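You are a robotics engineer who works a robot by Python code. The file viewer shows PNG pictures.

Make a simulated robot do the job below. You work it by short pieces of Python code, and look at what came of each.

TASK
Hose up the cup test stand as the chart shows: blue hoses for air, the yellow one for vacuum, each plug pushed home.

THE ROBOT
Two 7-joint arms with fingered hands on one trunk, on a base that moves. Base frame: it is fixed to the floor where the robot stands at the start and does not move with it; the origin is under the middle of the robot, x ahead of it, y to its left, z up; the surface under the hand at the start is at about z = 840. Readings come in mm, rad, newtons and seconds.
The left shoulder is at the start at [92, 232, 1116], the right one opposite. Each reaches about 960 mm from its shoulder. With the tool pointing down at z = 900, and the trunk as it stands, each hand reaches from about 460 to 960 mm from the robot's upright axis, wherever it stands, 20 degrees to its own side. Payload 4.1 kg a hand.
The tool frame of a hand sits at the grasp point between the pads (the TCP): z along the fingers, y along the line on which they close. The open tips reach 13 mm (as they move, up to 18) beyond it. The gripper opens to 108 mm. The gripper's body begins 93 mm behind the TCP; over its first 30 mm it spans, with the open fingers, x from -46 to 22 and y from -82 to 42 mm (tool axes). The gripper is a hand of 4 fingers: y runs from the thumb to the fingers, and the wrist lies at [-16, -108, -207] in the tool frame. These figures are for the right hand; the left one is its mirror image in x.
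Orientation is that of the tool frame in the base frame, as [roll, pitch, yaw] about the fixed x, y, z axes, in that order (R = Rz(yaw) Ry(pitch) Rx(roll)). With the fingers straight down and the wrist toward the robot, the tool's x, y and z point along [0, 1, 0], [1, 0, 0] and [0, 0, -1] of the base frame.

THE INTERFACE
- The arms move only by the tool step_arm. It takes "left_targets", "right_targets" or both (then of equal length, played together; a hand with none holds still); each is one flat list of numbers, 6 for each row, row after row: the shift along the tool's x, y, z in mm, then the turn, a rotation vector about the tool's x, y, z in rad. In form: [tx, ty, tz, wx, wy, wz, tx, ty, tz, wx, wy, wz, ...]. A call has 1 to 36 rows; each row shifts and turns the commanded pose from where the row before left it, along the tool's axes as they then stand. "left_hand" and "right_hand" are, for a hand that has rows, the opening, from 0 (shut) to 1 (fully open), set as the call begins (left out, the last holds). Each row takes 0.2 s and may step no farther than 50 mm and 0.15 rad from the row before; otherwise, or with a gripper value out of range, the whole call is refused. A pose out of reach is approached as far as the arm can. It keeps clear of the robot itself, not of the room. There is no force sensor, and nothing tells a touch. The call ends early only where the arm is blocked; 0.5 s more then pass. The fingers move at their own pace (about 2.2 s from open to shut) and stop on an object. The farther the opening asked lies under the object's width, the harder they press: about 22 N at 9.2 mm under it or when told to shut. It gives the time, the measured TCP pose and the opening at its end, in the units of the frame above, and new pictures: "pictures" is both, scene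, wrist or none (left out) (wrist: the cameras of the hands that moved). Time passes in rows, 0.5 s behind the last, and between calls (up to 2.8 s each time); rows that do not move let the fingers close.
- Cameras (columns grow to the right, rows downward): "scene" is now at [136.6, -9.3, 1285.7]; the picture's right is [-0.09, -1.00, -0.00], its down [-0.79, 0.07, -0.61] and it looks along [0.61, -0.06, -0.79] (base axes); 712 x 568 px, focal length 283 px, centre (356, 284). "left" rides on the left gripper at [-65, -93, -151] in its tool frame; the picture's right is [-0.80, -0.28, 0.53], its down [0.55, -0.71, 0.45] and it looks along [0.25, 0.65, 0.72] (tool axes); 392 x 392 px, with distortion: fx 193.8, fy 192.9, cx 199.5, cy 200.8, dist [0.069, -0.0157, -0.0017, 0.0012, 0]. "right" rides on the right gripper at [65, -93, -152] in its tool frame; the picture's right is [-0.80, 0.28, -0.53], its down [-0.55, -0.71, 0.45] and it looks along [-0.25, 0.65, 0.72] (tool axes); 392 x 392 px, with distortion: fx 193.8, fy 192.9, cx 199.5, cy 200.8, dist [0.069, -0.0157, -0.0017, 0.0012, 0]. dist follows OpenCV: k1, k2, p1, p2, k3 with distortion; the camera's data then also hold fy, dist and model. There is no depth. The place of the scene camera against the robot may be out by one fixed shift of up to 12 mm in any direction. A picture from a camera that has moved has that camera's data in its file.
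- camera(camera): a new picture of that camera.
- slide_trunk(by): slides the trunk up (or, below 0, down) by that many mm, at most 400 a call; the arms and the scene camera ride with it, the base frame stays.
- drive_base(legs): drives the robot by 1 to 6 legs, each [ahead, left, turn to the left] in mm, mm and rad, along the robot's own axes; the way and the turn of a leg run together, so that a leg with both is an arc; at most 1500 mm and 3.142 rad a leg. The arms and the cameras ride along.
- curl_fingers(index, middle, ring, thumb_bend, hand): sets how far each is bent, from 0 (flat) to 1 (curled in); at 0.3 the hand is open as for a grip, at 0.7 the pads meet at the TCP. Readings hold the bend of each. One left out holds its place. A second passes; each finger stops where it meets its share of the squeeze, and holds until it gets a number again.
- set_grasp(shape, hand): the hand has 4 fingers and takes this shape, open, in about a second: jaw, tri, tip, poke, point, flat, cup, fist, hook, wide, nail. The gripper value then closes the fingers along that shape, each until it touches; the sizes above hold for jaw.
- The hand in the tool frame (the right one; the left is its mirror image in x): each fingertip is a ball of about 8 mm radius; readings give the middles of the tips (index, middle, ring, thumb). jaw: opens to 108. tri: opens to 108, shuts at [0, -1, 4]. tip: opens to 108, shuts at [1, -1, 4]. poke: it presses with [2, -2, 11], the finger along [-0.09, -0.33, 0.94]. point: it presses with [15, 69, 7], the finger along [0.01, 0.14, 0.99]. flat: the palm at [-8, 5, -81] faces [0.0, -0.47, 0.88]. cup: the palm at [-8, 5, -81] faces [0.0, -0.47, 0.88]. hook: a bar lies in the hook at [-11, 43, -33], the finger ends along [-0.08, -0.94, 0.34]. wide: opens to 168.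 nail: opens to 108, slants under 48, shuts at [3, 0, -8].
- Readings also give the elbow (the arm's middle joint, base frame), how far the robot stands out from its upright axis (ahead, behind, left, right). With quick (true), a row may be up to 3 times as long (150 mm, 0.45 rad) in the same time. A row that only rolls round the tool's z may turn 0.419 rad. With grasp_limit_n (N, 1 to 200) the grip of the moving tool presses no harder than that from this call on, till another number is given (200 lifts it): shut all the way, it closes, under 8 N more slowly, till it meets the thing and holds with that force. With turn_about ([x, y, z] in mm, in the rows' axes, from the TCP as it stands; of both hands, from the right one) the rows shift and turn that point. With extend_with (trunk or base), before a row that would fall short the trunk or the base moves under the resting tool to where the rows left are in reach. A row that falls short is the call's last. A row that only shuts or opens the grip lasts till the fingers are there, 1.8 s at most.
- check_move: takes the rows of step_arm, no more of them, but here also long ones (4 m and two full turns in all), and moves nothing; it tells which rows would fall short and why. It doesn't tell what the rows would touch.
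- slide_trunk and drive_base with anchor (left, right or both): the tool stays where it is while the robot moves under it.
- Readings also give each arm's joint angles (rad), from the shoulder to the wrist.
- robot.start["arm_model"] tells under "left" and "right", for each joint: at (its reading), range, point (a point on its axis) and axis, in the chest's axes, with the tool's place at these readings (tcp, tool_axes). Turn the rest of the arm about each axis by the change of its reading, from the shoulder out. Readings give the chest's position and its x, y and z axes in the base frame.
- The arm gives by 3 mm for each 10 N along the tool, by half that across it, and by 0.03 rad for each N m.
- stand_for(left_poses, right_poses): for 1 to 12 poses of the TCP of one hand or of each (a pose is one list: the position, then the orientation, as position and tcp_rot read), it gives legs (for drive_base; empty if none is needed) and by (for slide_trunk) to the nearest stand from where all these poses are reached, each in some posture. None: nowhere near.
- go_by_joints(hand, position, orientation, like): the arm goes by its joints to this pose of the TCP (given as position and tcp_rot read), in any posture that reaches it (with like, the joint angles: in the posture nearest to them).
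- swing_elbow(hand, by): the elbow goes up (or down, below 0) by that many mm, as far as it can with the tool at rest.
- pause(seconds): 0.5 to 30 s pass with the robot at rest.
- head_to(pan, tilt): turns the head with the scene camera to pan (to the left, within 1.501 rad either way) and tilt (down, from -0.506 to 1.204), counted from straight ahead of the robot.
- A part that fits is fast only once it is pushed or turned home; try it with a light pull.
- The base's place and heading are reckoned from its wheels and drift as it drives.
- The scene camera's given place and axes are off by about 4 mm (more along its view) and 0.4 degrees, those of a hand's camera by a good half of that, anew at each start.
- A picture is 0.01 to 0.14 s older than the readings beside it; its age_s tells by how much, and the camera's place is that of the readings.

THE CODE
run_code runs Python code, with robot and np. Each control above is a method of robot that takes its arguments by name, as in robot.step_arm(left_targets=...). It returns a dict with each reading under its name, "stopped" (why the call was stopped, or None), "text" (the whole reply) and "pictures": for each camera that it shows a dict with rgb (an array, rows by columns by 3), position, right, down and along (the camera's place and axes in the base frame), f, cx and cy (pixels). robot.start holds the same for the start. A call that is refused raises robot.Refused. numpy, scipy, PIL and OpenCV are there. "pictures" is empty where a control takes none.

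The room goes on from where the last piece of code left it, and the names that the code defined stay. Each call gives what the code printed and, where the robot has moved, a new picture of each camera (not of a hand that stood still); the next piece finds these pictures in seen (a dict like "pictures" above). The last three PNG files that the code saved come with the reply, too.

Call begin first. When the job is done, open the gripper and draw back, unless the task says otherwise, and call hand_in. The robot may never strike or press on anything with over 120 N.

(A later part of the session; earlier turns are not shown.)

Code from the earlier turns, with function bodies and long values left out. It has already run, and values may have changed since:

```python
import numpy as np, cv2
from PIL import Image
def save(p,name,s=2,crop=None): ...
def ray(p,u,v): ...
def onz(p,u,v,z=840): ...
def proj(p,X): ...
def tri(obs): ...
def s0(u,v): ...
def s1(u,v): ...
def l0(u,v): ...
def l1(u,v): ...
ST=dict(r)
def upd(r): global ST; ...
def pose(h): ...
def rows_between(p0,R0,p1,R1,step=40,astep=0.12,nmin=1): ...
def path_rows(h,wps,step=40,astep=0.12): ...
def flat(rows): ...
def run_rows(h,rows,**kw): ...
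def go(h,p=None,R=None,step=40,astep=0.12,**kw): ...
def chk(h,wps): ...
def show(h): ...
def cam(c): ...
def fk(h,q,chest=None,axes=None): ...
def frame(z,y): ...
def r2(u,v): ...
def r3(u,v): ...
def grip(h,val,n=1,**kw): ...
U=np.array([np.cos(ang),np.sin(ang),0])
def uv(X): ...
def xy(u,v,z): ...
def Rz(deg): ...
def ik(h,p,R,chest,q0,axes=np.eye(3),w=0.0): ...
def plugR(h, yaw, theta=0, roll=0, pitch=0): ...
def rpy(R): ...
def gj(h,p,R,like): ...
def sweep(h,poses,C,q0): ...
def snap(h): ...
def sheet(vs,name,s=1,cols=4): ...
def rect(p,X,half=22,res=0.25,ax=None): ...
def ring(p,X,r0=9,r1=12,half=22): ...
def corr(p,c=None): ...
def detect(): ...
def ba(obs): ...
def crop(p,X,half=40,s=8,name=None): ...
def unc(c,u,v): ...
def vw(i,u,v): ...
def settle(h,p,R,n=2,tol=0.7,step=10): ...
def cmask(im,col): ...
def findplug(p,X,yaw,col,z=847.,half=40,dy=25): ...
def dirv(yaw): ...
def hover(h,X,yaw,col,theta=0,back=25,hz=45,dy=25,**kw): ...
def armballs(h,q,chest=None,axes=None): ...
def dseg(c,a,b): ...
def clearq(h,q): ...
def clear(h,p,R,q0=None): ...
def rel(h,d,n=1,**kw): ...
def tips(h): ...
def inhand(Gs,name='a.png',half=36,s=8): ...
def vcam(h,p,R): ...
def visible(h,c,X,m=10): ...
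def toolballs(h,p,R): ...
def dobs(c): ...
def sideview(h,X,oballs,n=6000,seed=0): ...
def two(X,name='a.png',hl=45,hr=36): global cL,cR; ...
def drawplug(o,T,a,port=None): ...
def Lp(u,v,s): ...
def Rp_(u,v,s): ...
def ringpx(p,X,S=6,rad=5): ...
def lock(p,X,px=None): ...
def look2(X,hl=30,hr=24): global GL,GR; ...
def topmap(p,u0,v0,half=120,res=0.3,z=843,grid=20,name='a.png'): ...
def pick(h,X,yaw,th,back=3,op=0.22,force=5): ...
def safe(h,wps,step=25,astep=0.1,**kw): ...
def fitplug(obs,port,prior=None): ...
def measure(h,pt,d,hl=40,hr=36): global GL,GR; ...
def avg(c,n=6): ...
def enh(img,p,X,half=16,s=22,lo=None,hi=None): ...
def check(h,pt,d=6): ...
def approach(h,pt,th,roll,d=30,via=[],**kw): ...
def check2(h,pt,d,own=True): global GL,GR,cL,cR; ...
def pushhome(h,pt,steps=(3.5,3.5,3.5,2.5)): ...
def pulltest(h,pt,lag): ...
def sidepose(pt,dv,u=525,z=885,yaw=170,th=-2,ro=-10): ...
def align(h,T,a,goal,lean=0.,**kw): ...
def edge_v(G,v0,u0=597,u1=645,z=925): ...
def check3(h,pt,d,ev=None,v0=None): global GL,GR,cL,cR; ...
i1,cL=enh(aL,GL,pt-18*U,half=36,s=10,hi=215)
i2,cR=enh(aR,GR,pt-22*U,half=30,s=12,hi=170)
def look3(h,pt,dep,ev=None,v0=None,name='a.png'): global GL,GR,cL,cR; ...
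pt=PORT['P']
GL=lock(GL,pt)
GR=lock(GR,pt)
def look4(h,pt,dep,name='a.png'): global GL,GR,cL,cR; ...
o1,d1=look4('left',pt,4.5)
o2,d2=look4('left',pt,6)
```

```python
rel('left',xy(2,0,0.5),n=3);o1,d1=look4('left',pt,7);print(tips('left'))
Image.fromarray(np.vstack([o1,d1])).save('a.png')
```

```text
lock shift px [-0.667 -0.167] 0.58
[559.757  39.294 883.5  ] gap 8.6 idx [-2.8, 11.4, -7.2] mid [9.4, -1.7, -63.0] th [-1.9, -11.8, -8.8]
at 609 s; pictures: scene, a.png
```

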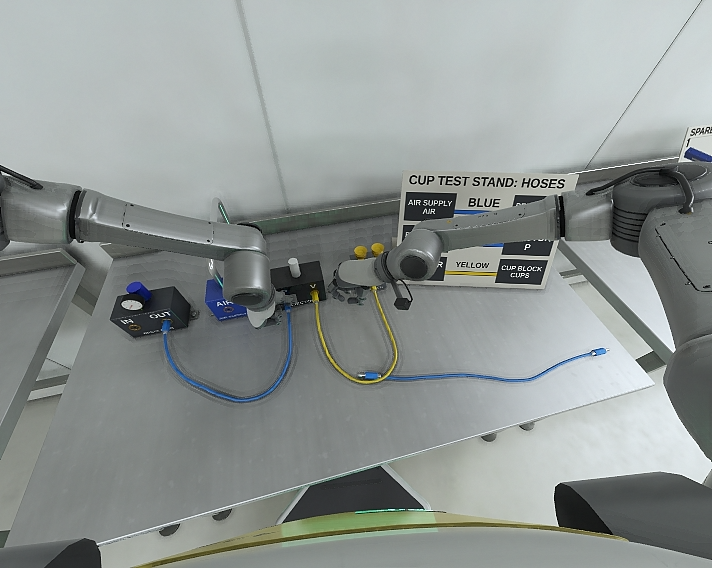

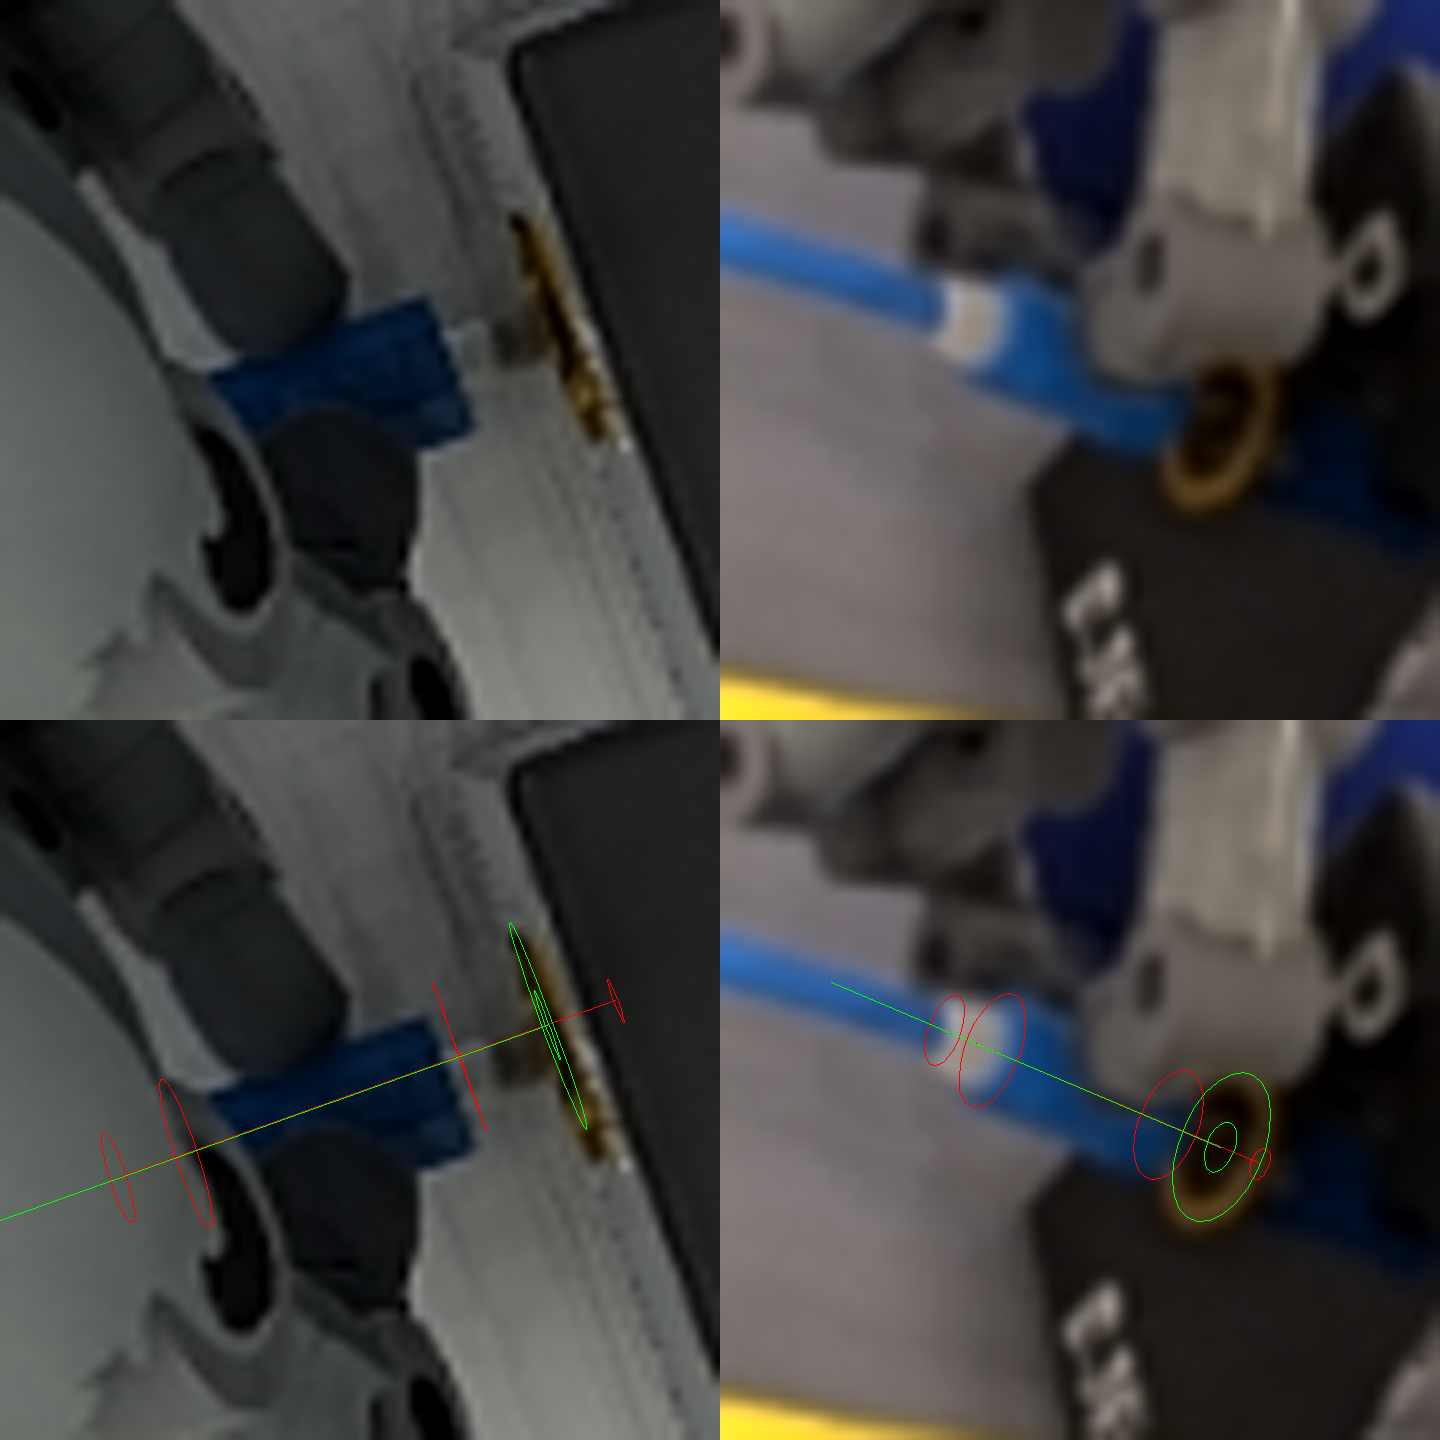

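```python
rel('left',xy(3,0,0),n=3);o1,d1=look4('left',pt,9.5);print(tips('left'))
rel('left',xy(2.5,0,-0.3),n=3);o2,d2=look4('left',pt,12);print(tips('left'),clearq('left',ST['left_joint angles']))
Image.fromarray(np.vstack([d1,d2])).save('a.png')
```

```text
lock shift px [-1.    -0.333] 0.52
[562.259  39.123 884.3  ] gap 8.7 idx [-2.8, 11.4, -7.2] mid [8.8, -3.4, -63.3] th [-1.9, -11.8, -8.8]
lock shift px [-1.167 -0.333] 0.52
[563.682  40.528 884.2  ] gap 8.7 idx [-2.8, 11.4, -7.2] mid [8.8, -3.4, -63.3] th [-1.9, -11.8, -8.8] [(38, 'palm', 'ej'), (41, 'palm', 'air'), (56, 'palm', 'ej')]
at 611 s; pictures: scene, left, a.png
```

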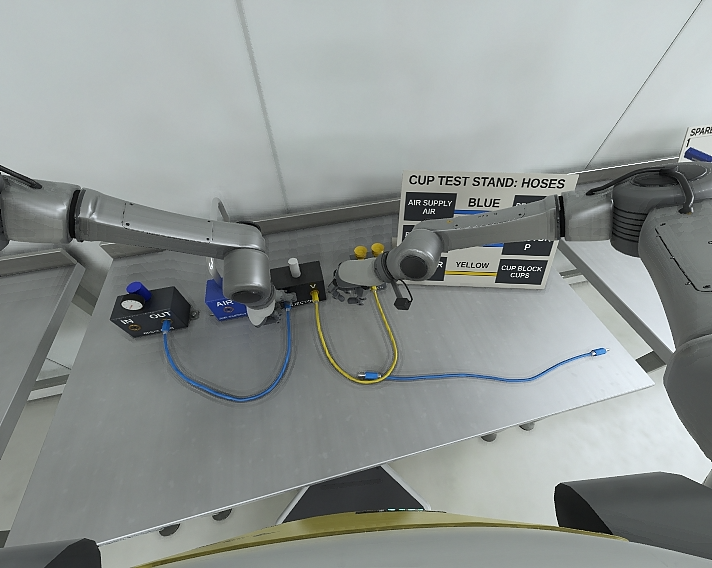

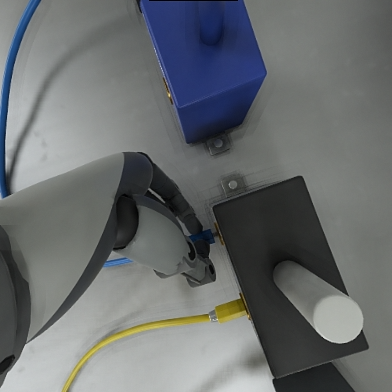

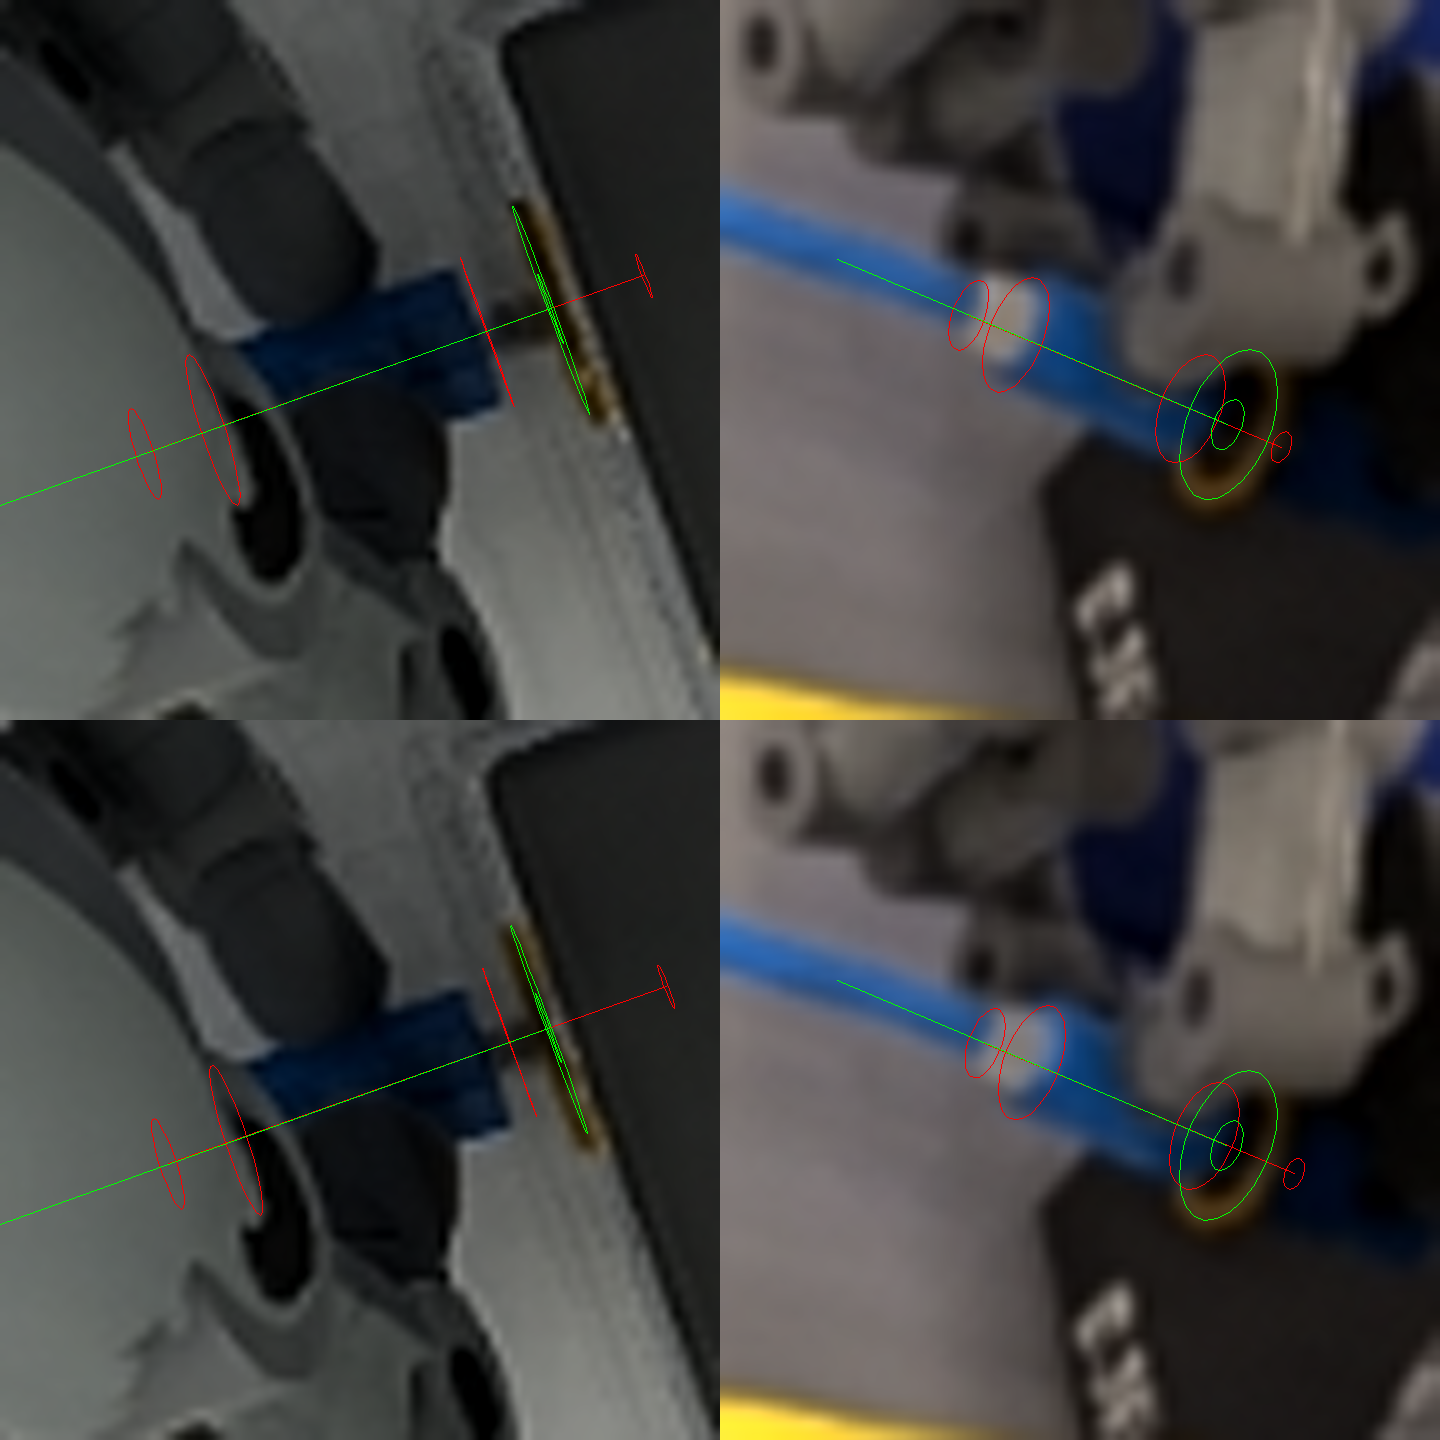

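```python
def tocollar(h,pt):
    p,R=pose(h);sx=1 if h=='right' else -1
    goal=pt-39*U-R@np.array([2.5*sx,0,-7.2]);d=uv(goal-p);print('to collar',d)
    grip(h,0.21,n=2);p,R=pose(h);d=uv(goal-p)
    rel(h,xy(*d),n=4);upd(robot.pause(seconds=0.5));p,R=pose(h);print(tips(h),'err',uv(goal-p))
    return look4(h,pt,11)
rel('left',xy(0,-0.5,-0.8),n=2)
o1,d1=tocollar('left',pt);Image.fromarray(np.vstack([o1,d1])).save('a.png')
```

```text
to collar [-19.584  -1.691  -4.231]
[545.305  35.286 878.2  ] gap 22.5 idx [-2.1, 19.1, -7.3] mid [9.0, -3.5, -50.8] th [-0.2, -19.8, -9.6] err [0.277 1.306 0.769]
lock shift px [-1.  -0.5] 0.55
at 615 s; pictures: scene, left, a.png
```

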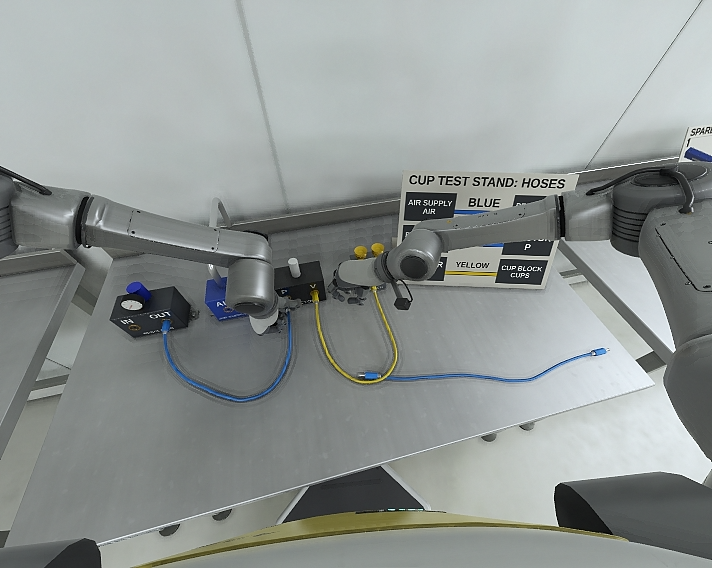

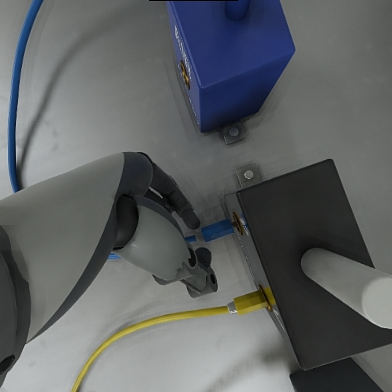

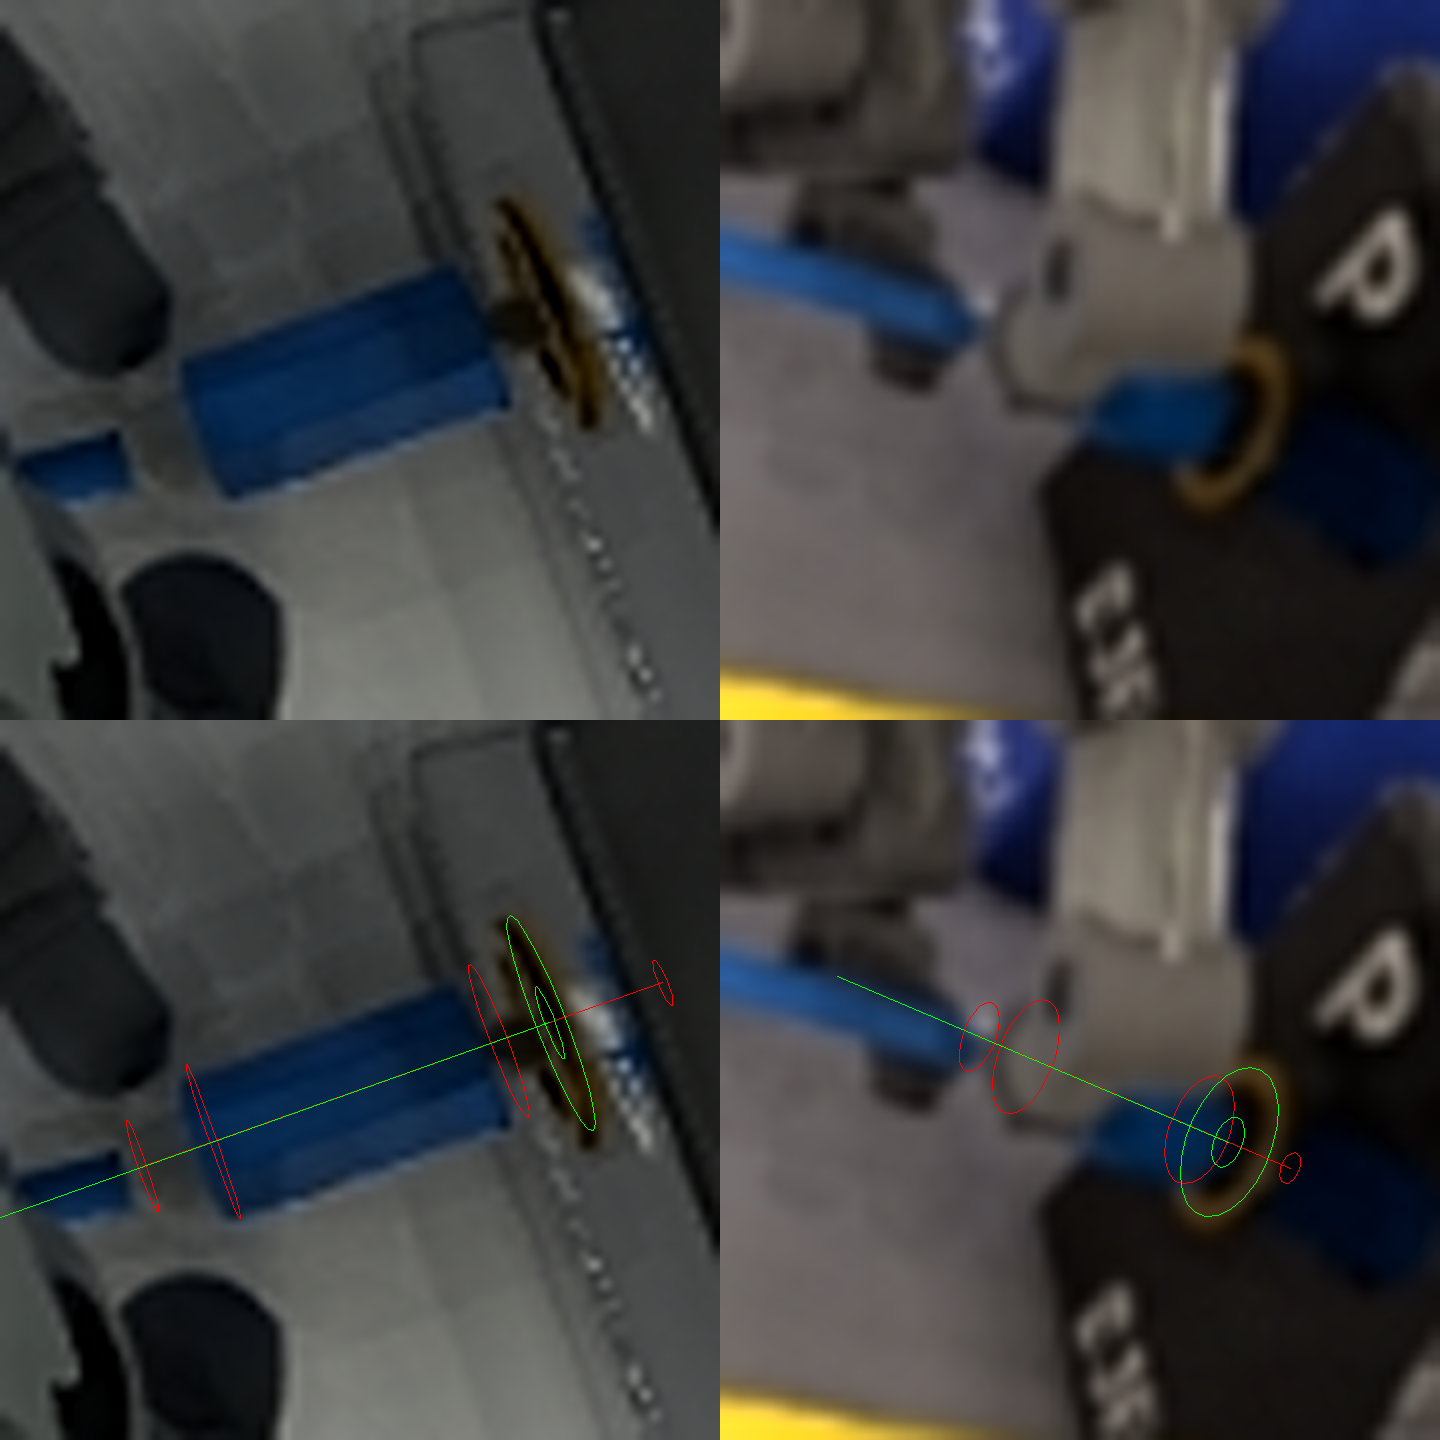

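```python
rel('left',xy(-1.2,1.0,0.5),n=1);print(tips('left'))
pushhome('left',pt)
```

```text
[543.471  35.864 878.5  ] gap 22.5 idx [-2.1, 19.1, -7.3] mid [9.0, -3.5, -50.8] th [-0.2, -19.8, -9.6]
[543.673  36.541 878.6  ] gap 2.2 idx [-3.9, 8.6, -7.7] mid [9.2, -3.2, -63.7] th [-2.2, -9.3, -9.5]
cmd 3.5 moved -0.0 [543.654  35.735 880.3  ] gap 2.4 idx [-3.9, 8.6, -7.7] mid [9.2, -3.2, -63.7] th [-2.2, -9.3, -9.5]
cmd 7.0 moved 1.9 [545.548  35.553 880.1  ] gap 2.8 idx [-3.4, 8.5, -6.0] mid [9.2, -3.2, -63.7] th [-2.2, -9.3, -9.5]
cmd 10.5 moved 5.4 [549.028  35.842 878.8  ] gap 2.9 idx [-3.4, 8.5, -6.0] mid [9.2, -3.2, -63.7] th [-2.2, -9.3, -9.5]
cmd 13.0 moved 4.4 [548.104  35.07  879.1  ] gap 2.8 idx [-3.4, 8.5, -6.0] mid [9.2, -3.2, -63.7] th [-2.2, -9.3, -9.5]
at 621 s; pictures: scene, left, a.png
```

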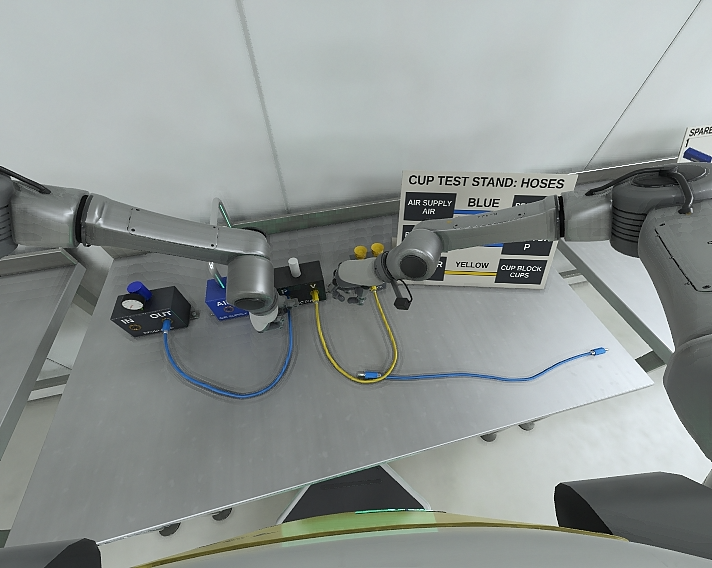

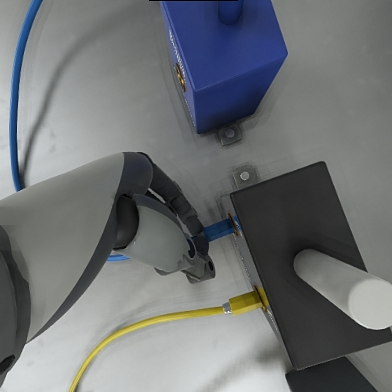

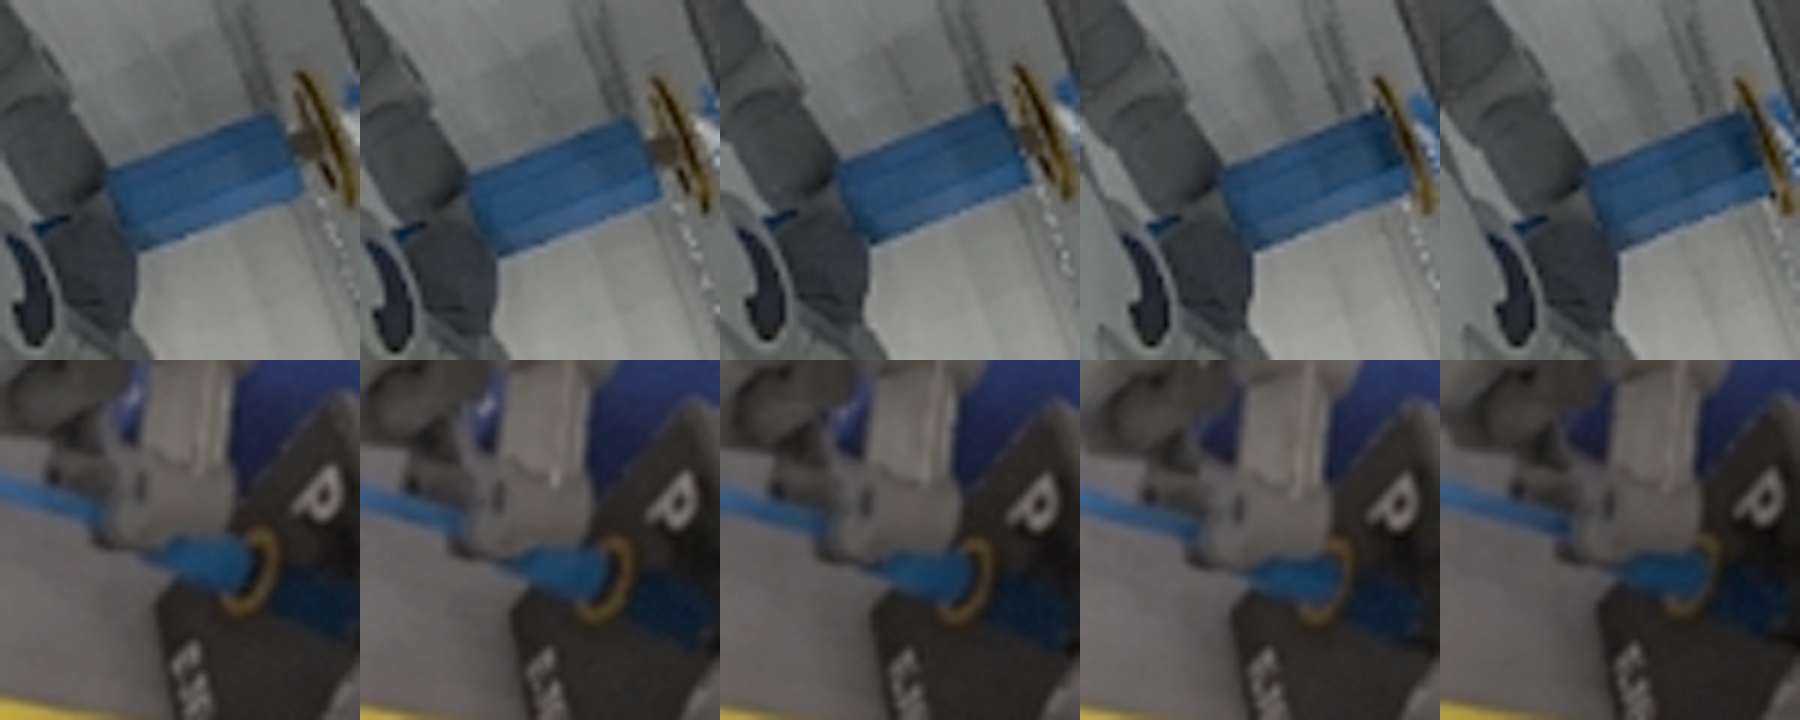

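```python
pulltest('left',pt,7.5)
```

```text
[548.618  35.802 879.5  ] gap 2.8 idx [-2.7, 9.0, -7.1] mid [9.2, -3.2, -63.7] th [-1.9, -9.6, -9.5]
[546.156  35.564 878.4  ] gap 2.2 idx [-2.7, 9.0, -7.1] mid [9.1, -3.1, -60.7] th [-1.9, -9.6, -9.5]
[530.269  34.804 879.2  ] gap 26.8 idx [-1.9, 23.0, -7.1] mid [9.3, -4.5, -50.6] th [0.1, -22.4, -9.1]
at 627 s; pictures: scene, left, a.png
```

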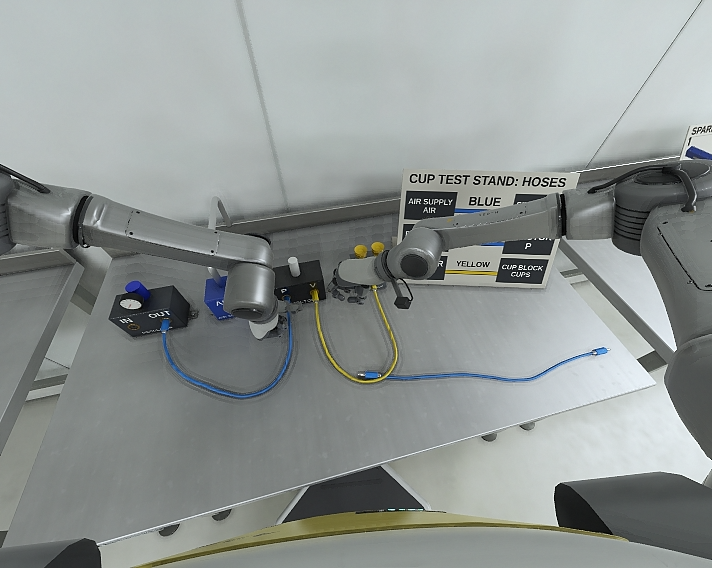

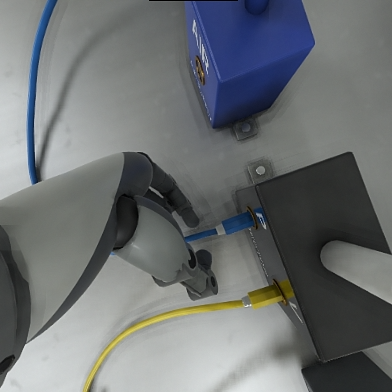

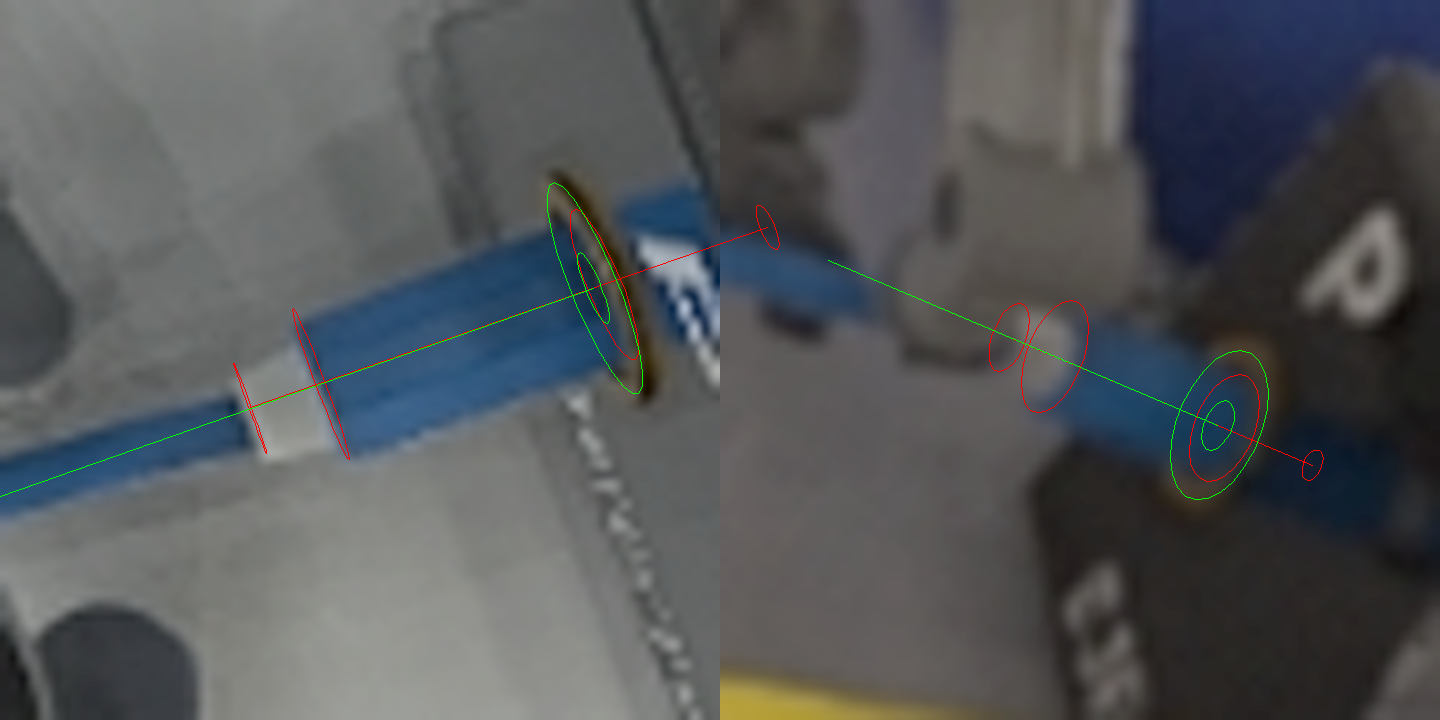

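```python
p,R=pose('right');print(safe('right',[(p+xy(-15,0,50),R),(xy(430,-200,960),plugR('right',200,2,-3))],step=25))
p,R=pose('left');print(safe('left',[(p-40*R[:,2]-5*U,R),(xy(470,200,980),plugR('left',10,10,20))],step=20))
wps=[(xy(350,-215,930),plugR('right',240,0,0)),(xy(325,-215,895),plugR('right',268,0,0))]
t=chk('right',wps);print(t[:100])
if t.startswith('every'):
    print(safe('right',wps,step=25,right_hand=0.22));upd(robot.pause(seconds=0.5))
    G=corr(snap('right'));topmap(G,320,-240,half=150,res=0.3,z=844,grid=20)
```

```text
right [ 510.515 -102.788  957.4  ] [ 1.21  0.94 -1.52  1.85 -1.75  0.38  3.04] gap 5.6 [(73, 'palm', 'cups'), (92, 'palm', 'cups')]
right [ 427.698 -198.903  959.5  ] [ 1.05  1.08 -1.41  1.81 -1.07  0.9   1.83] gap 5.6 [(130, 'palm', 'cups'), (132, 'palm', 'cups')]
True
left [513.557  59.647 909.1  ] [ 1.42  0.9  -1.82  2.05 -2.11  1.06  0.47] gap 26.8 [(87, 'palm', 'table'), (90, 'palm', 'air')]
left [466.76  199.803 978.2  ] [ 1.63  1.16 -1.98  2.23 -1.86  1.27  0.13] gap 26.8 [(159, 'palm', 'gauge'), (160, 'palm', 'pipe1')]
True
every row is in reach
right fingertips at the last pose, as now bent (base frame): [[344.0, -169.0, 
right [ 350.827 -215.321  931.8  ] [ 1.06  1.02 -1.48  1.87 -1.19  1.21  1.39] gap 23.4 [(137, 'fore', 'cups'), (145, 'palm', 'table')]
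right [ 325.105 -214.914  893.9  ] [ 1.08  0.88 -1.57  1.84 -1.32  1.38  1.11] gap 23.4 [(99, 'fore', 'cups'), (107, 'palm', 'table')]
True
at 638 s; pictures: scene, right, left, a.png
```

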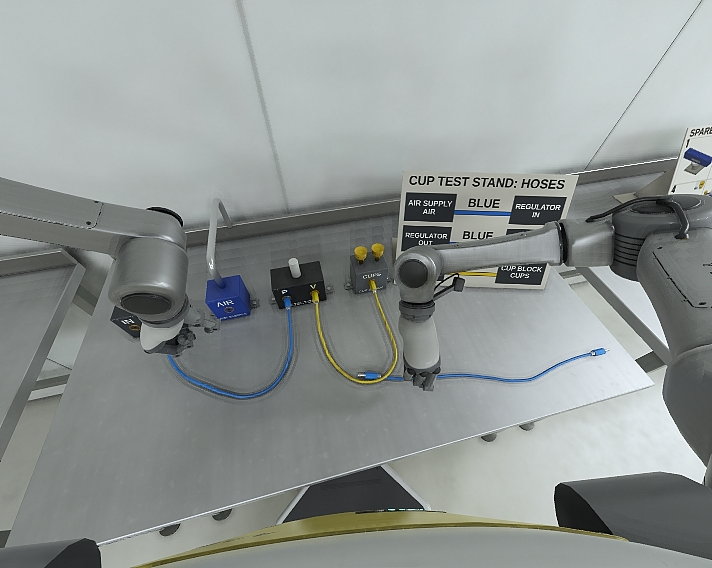

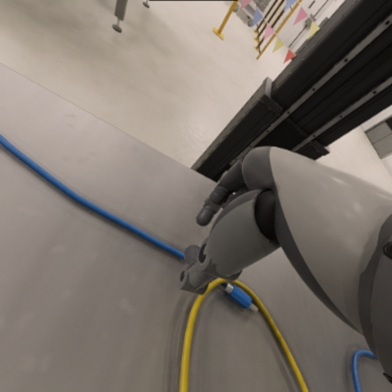

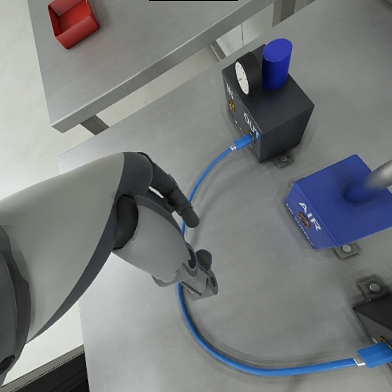

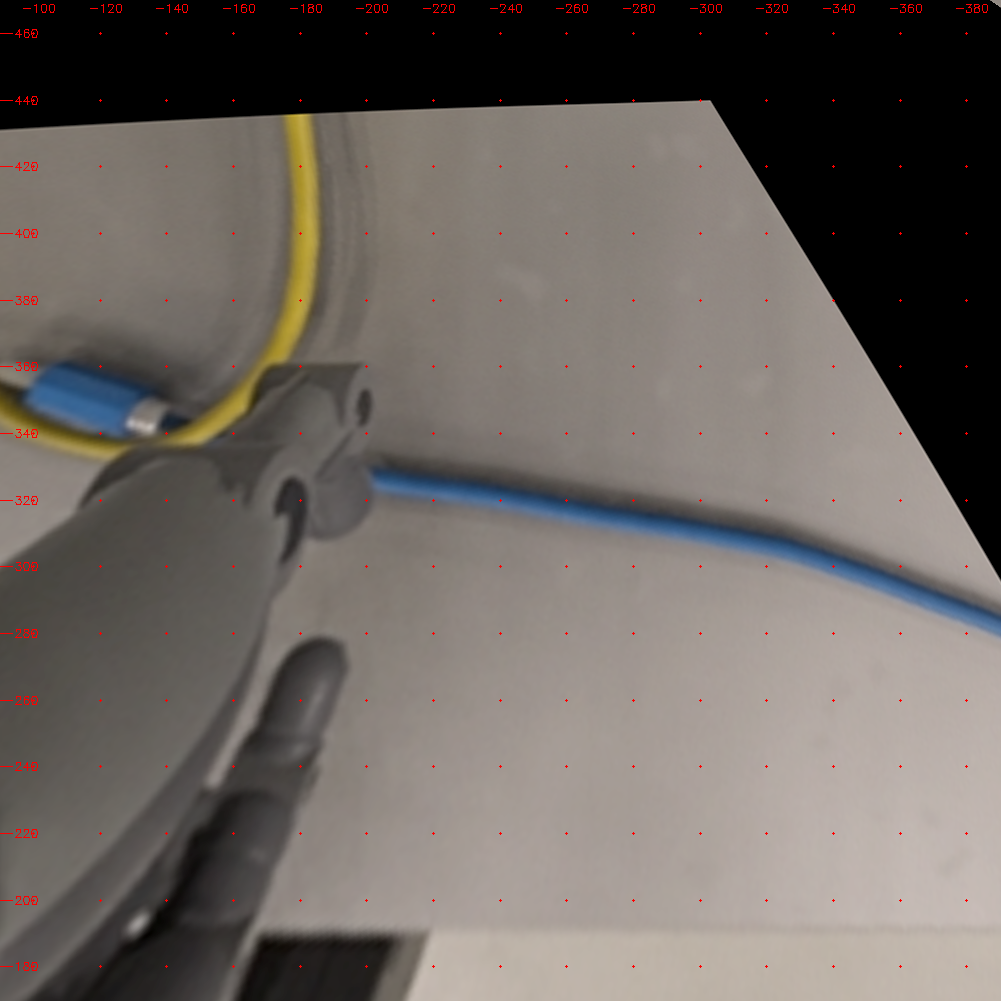

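```python
Rk=plugR('right',270.5,0,0);pk=xy(321.5,-235,846)
go('right',pk+[0,0,20],Rk,step=15,right_hand=0.2);settle('right',pk+[0,0,20],Rk)
go('right',pk,Rk,step=5);go('right',pk+[0,0,-6.5],Rk,step=2.5);print(tips('right'));G0=corr(snap('right'))
grip('right',0.0,n=1,grasp_limit_n=5);grip('right',0.0,n=4);print(tips('right'));G1=corr(snap('right'))
rel('right',[0,0,10],n=2);print(tips('right'));G2=corr(snap('right'));inhand([G0,G1,G2],half=30)
```

```text
[ 321.867 -234.551  840.1  ] gap 21.9 idx [1.8, 18.4, -7.4] mid [-8.7, -3.9, -50.4] th [0.0, -18.7, -8.8]
[ 322.355 -233.31   842.6  ] gap 0.1 idx [3.0, 8.1, -7.0] mid [-8.9, -3.5, -61.3] th [2.6, -6.3, -6.9]
[ 321.743 -234.027  850.2  ] gap 0.1 idx [3.0, 8.1, -7.0] mid [-8.9, -3.8, -61.8] th [2.6, -6.3, -6.9]
at 646 s; pictures: scene, right, a.png
```

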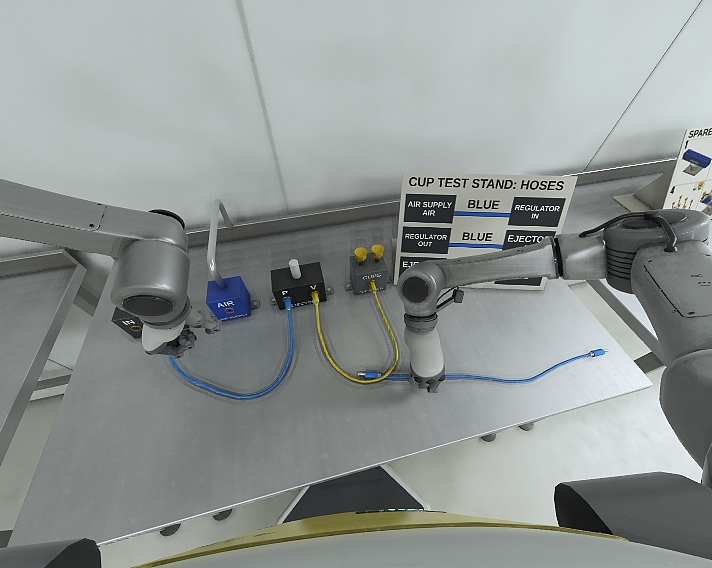

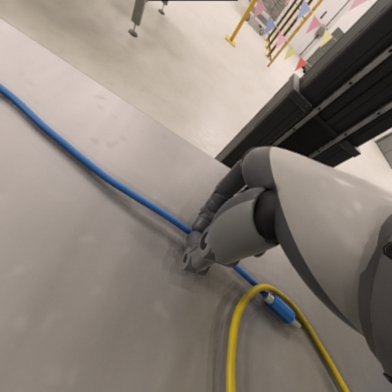

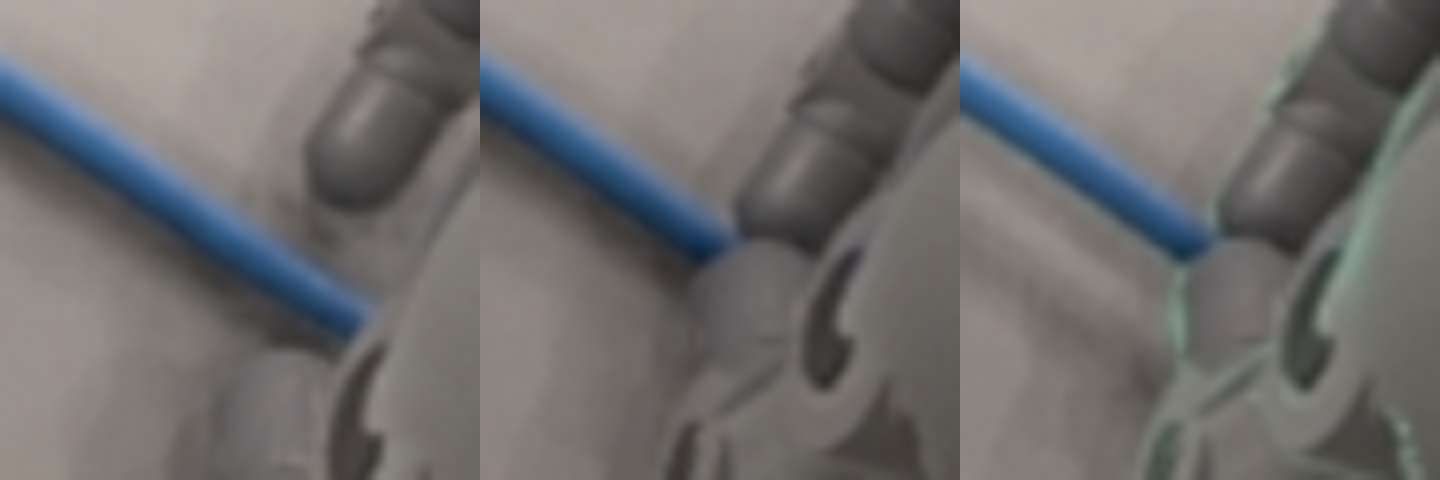

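```python
rel('right',xy(-25,-40,10),n=8);print(tips('right'))
S=cam('scene');topmap(S,330,-400,half=370,res=0.7,grid=50)
```

```text
[ 296.66  -274.666  860.6  ] gap 0.1 idx [3.0, 8.1, -7.0] mid [-8.9, -3.8, -61.8] th [2.6, -6.3, -6.9]
at 648 s; pictures: scene, right, a.png
```

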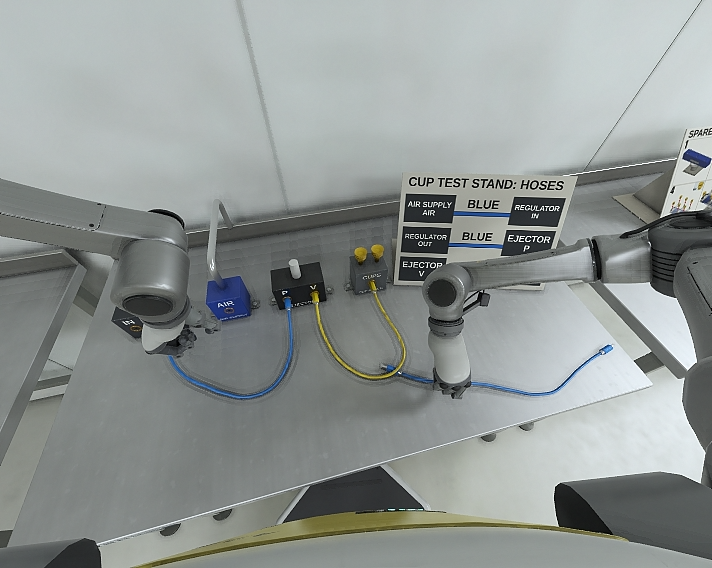

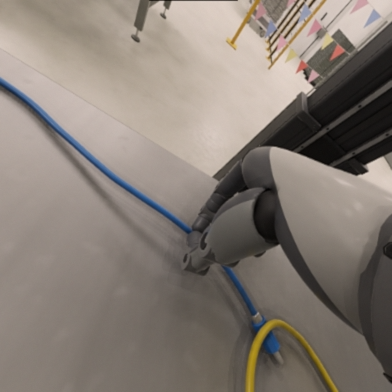

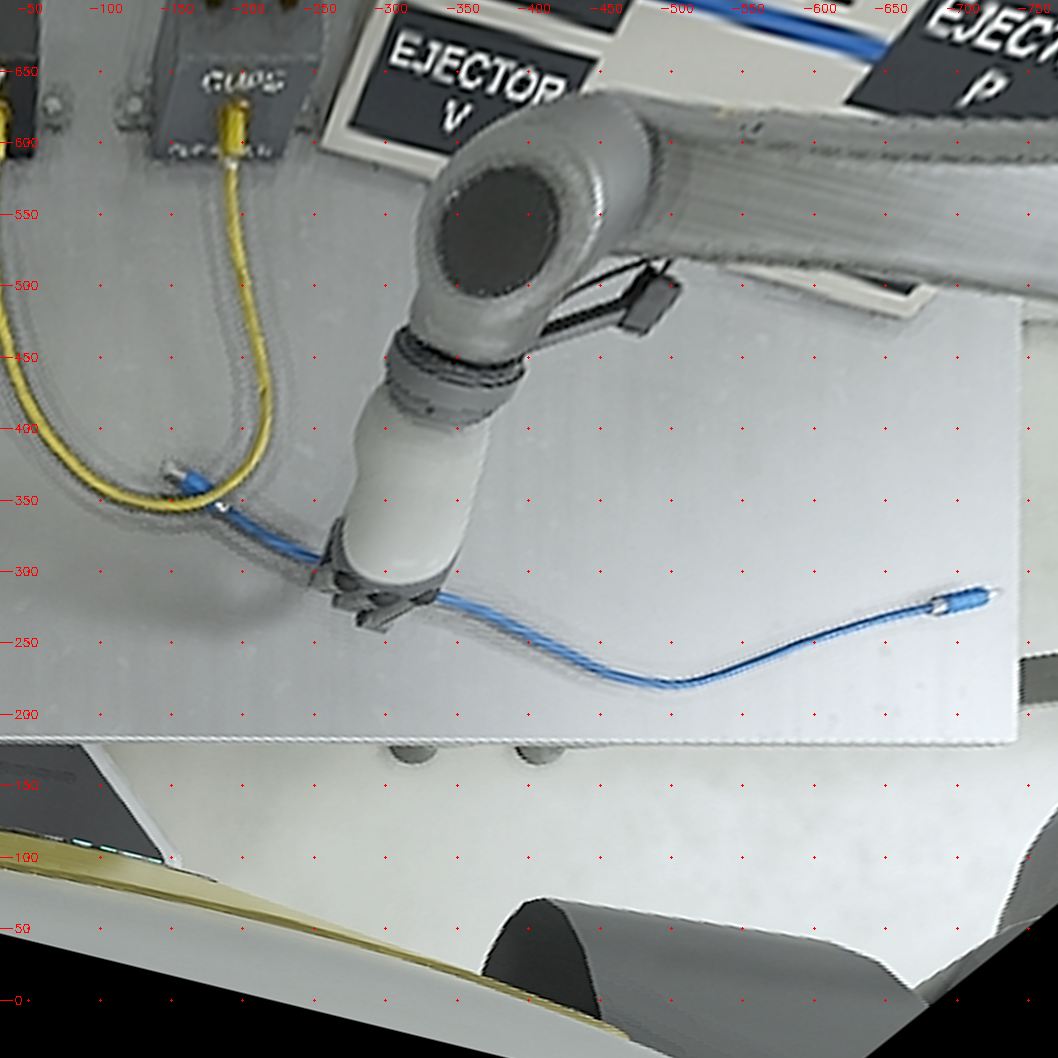

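```python
rel('right',xy(-40,-5,70),n=12);print(tips('right'))
S=cam('scene');topmap(S,330,-400,half=370,res=0.7,grid=50)
```

```text
[ 256.903 -279.543  930.4  ] gap 0.1 idx [3.0, 8.1, -7.0] mid [-8.9, -3.8, -61.8] th [2.0, -6.3, -8.1]
at 652 s; pictures: scene, right, a.png
```

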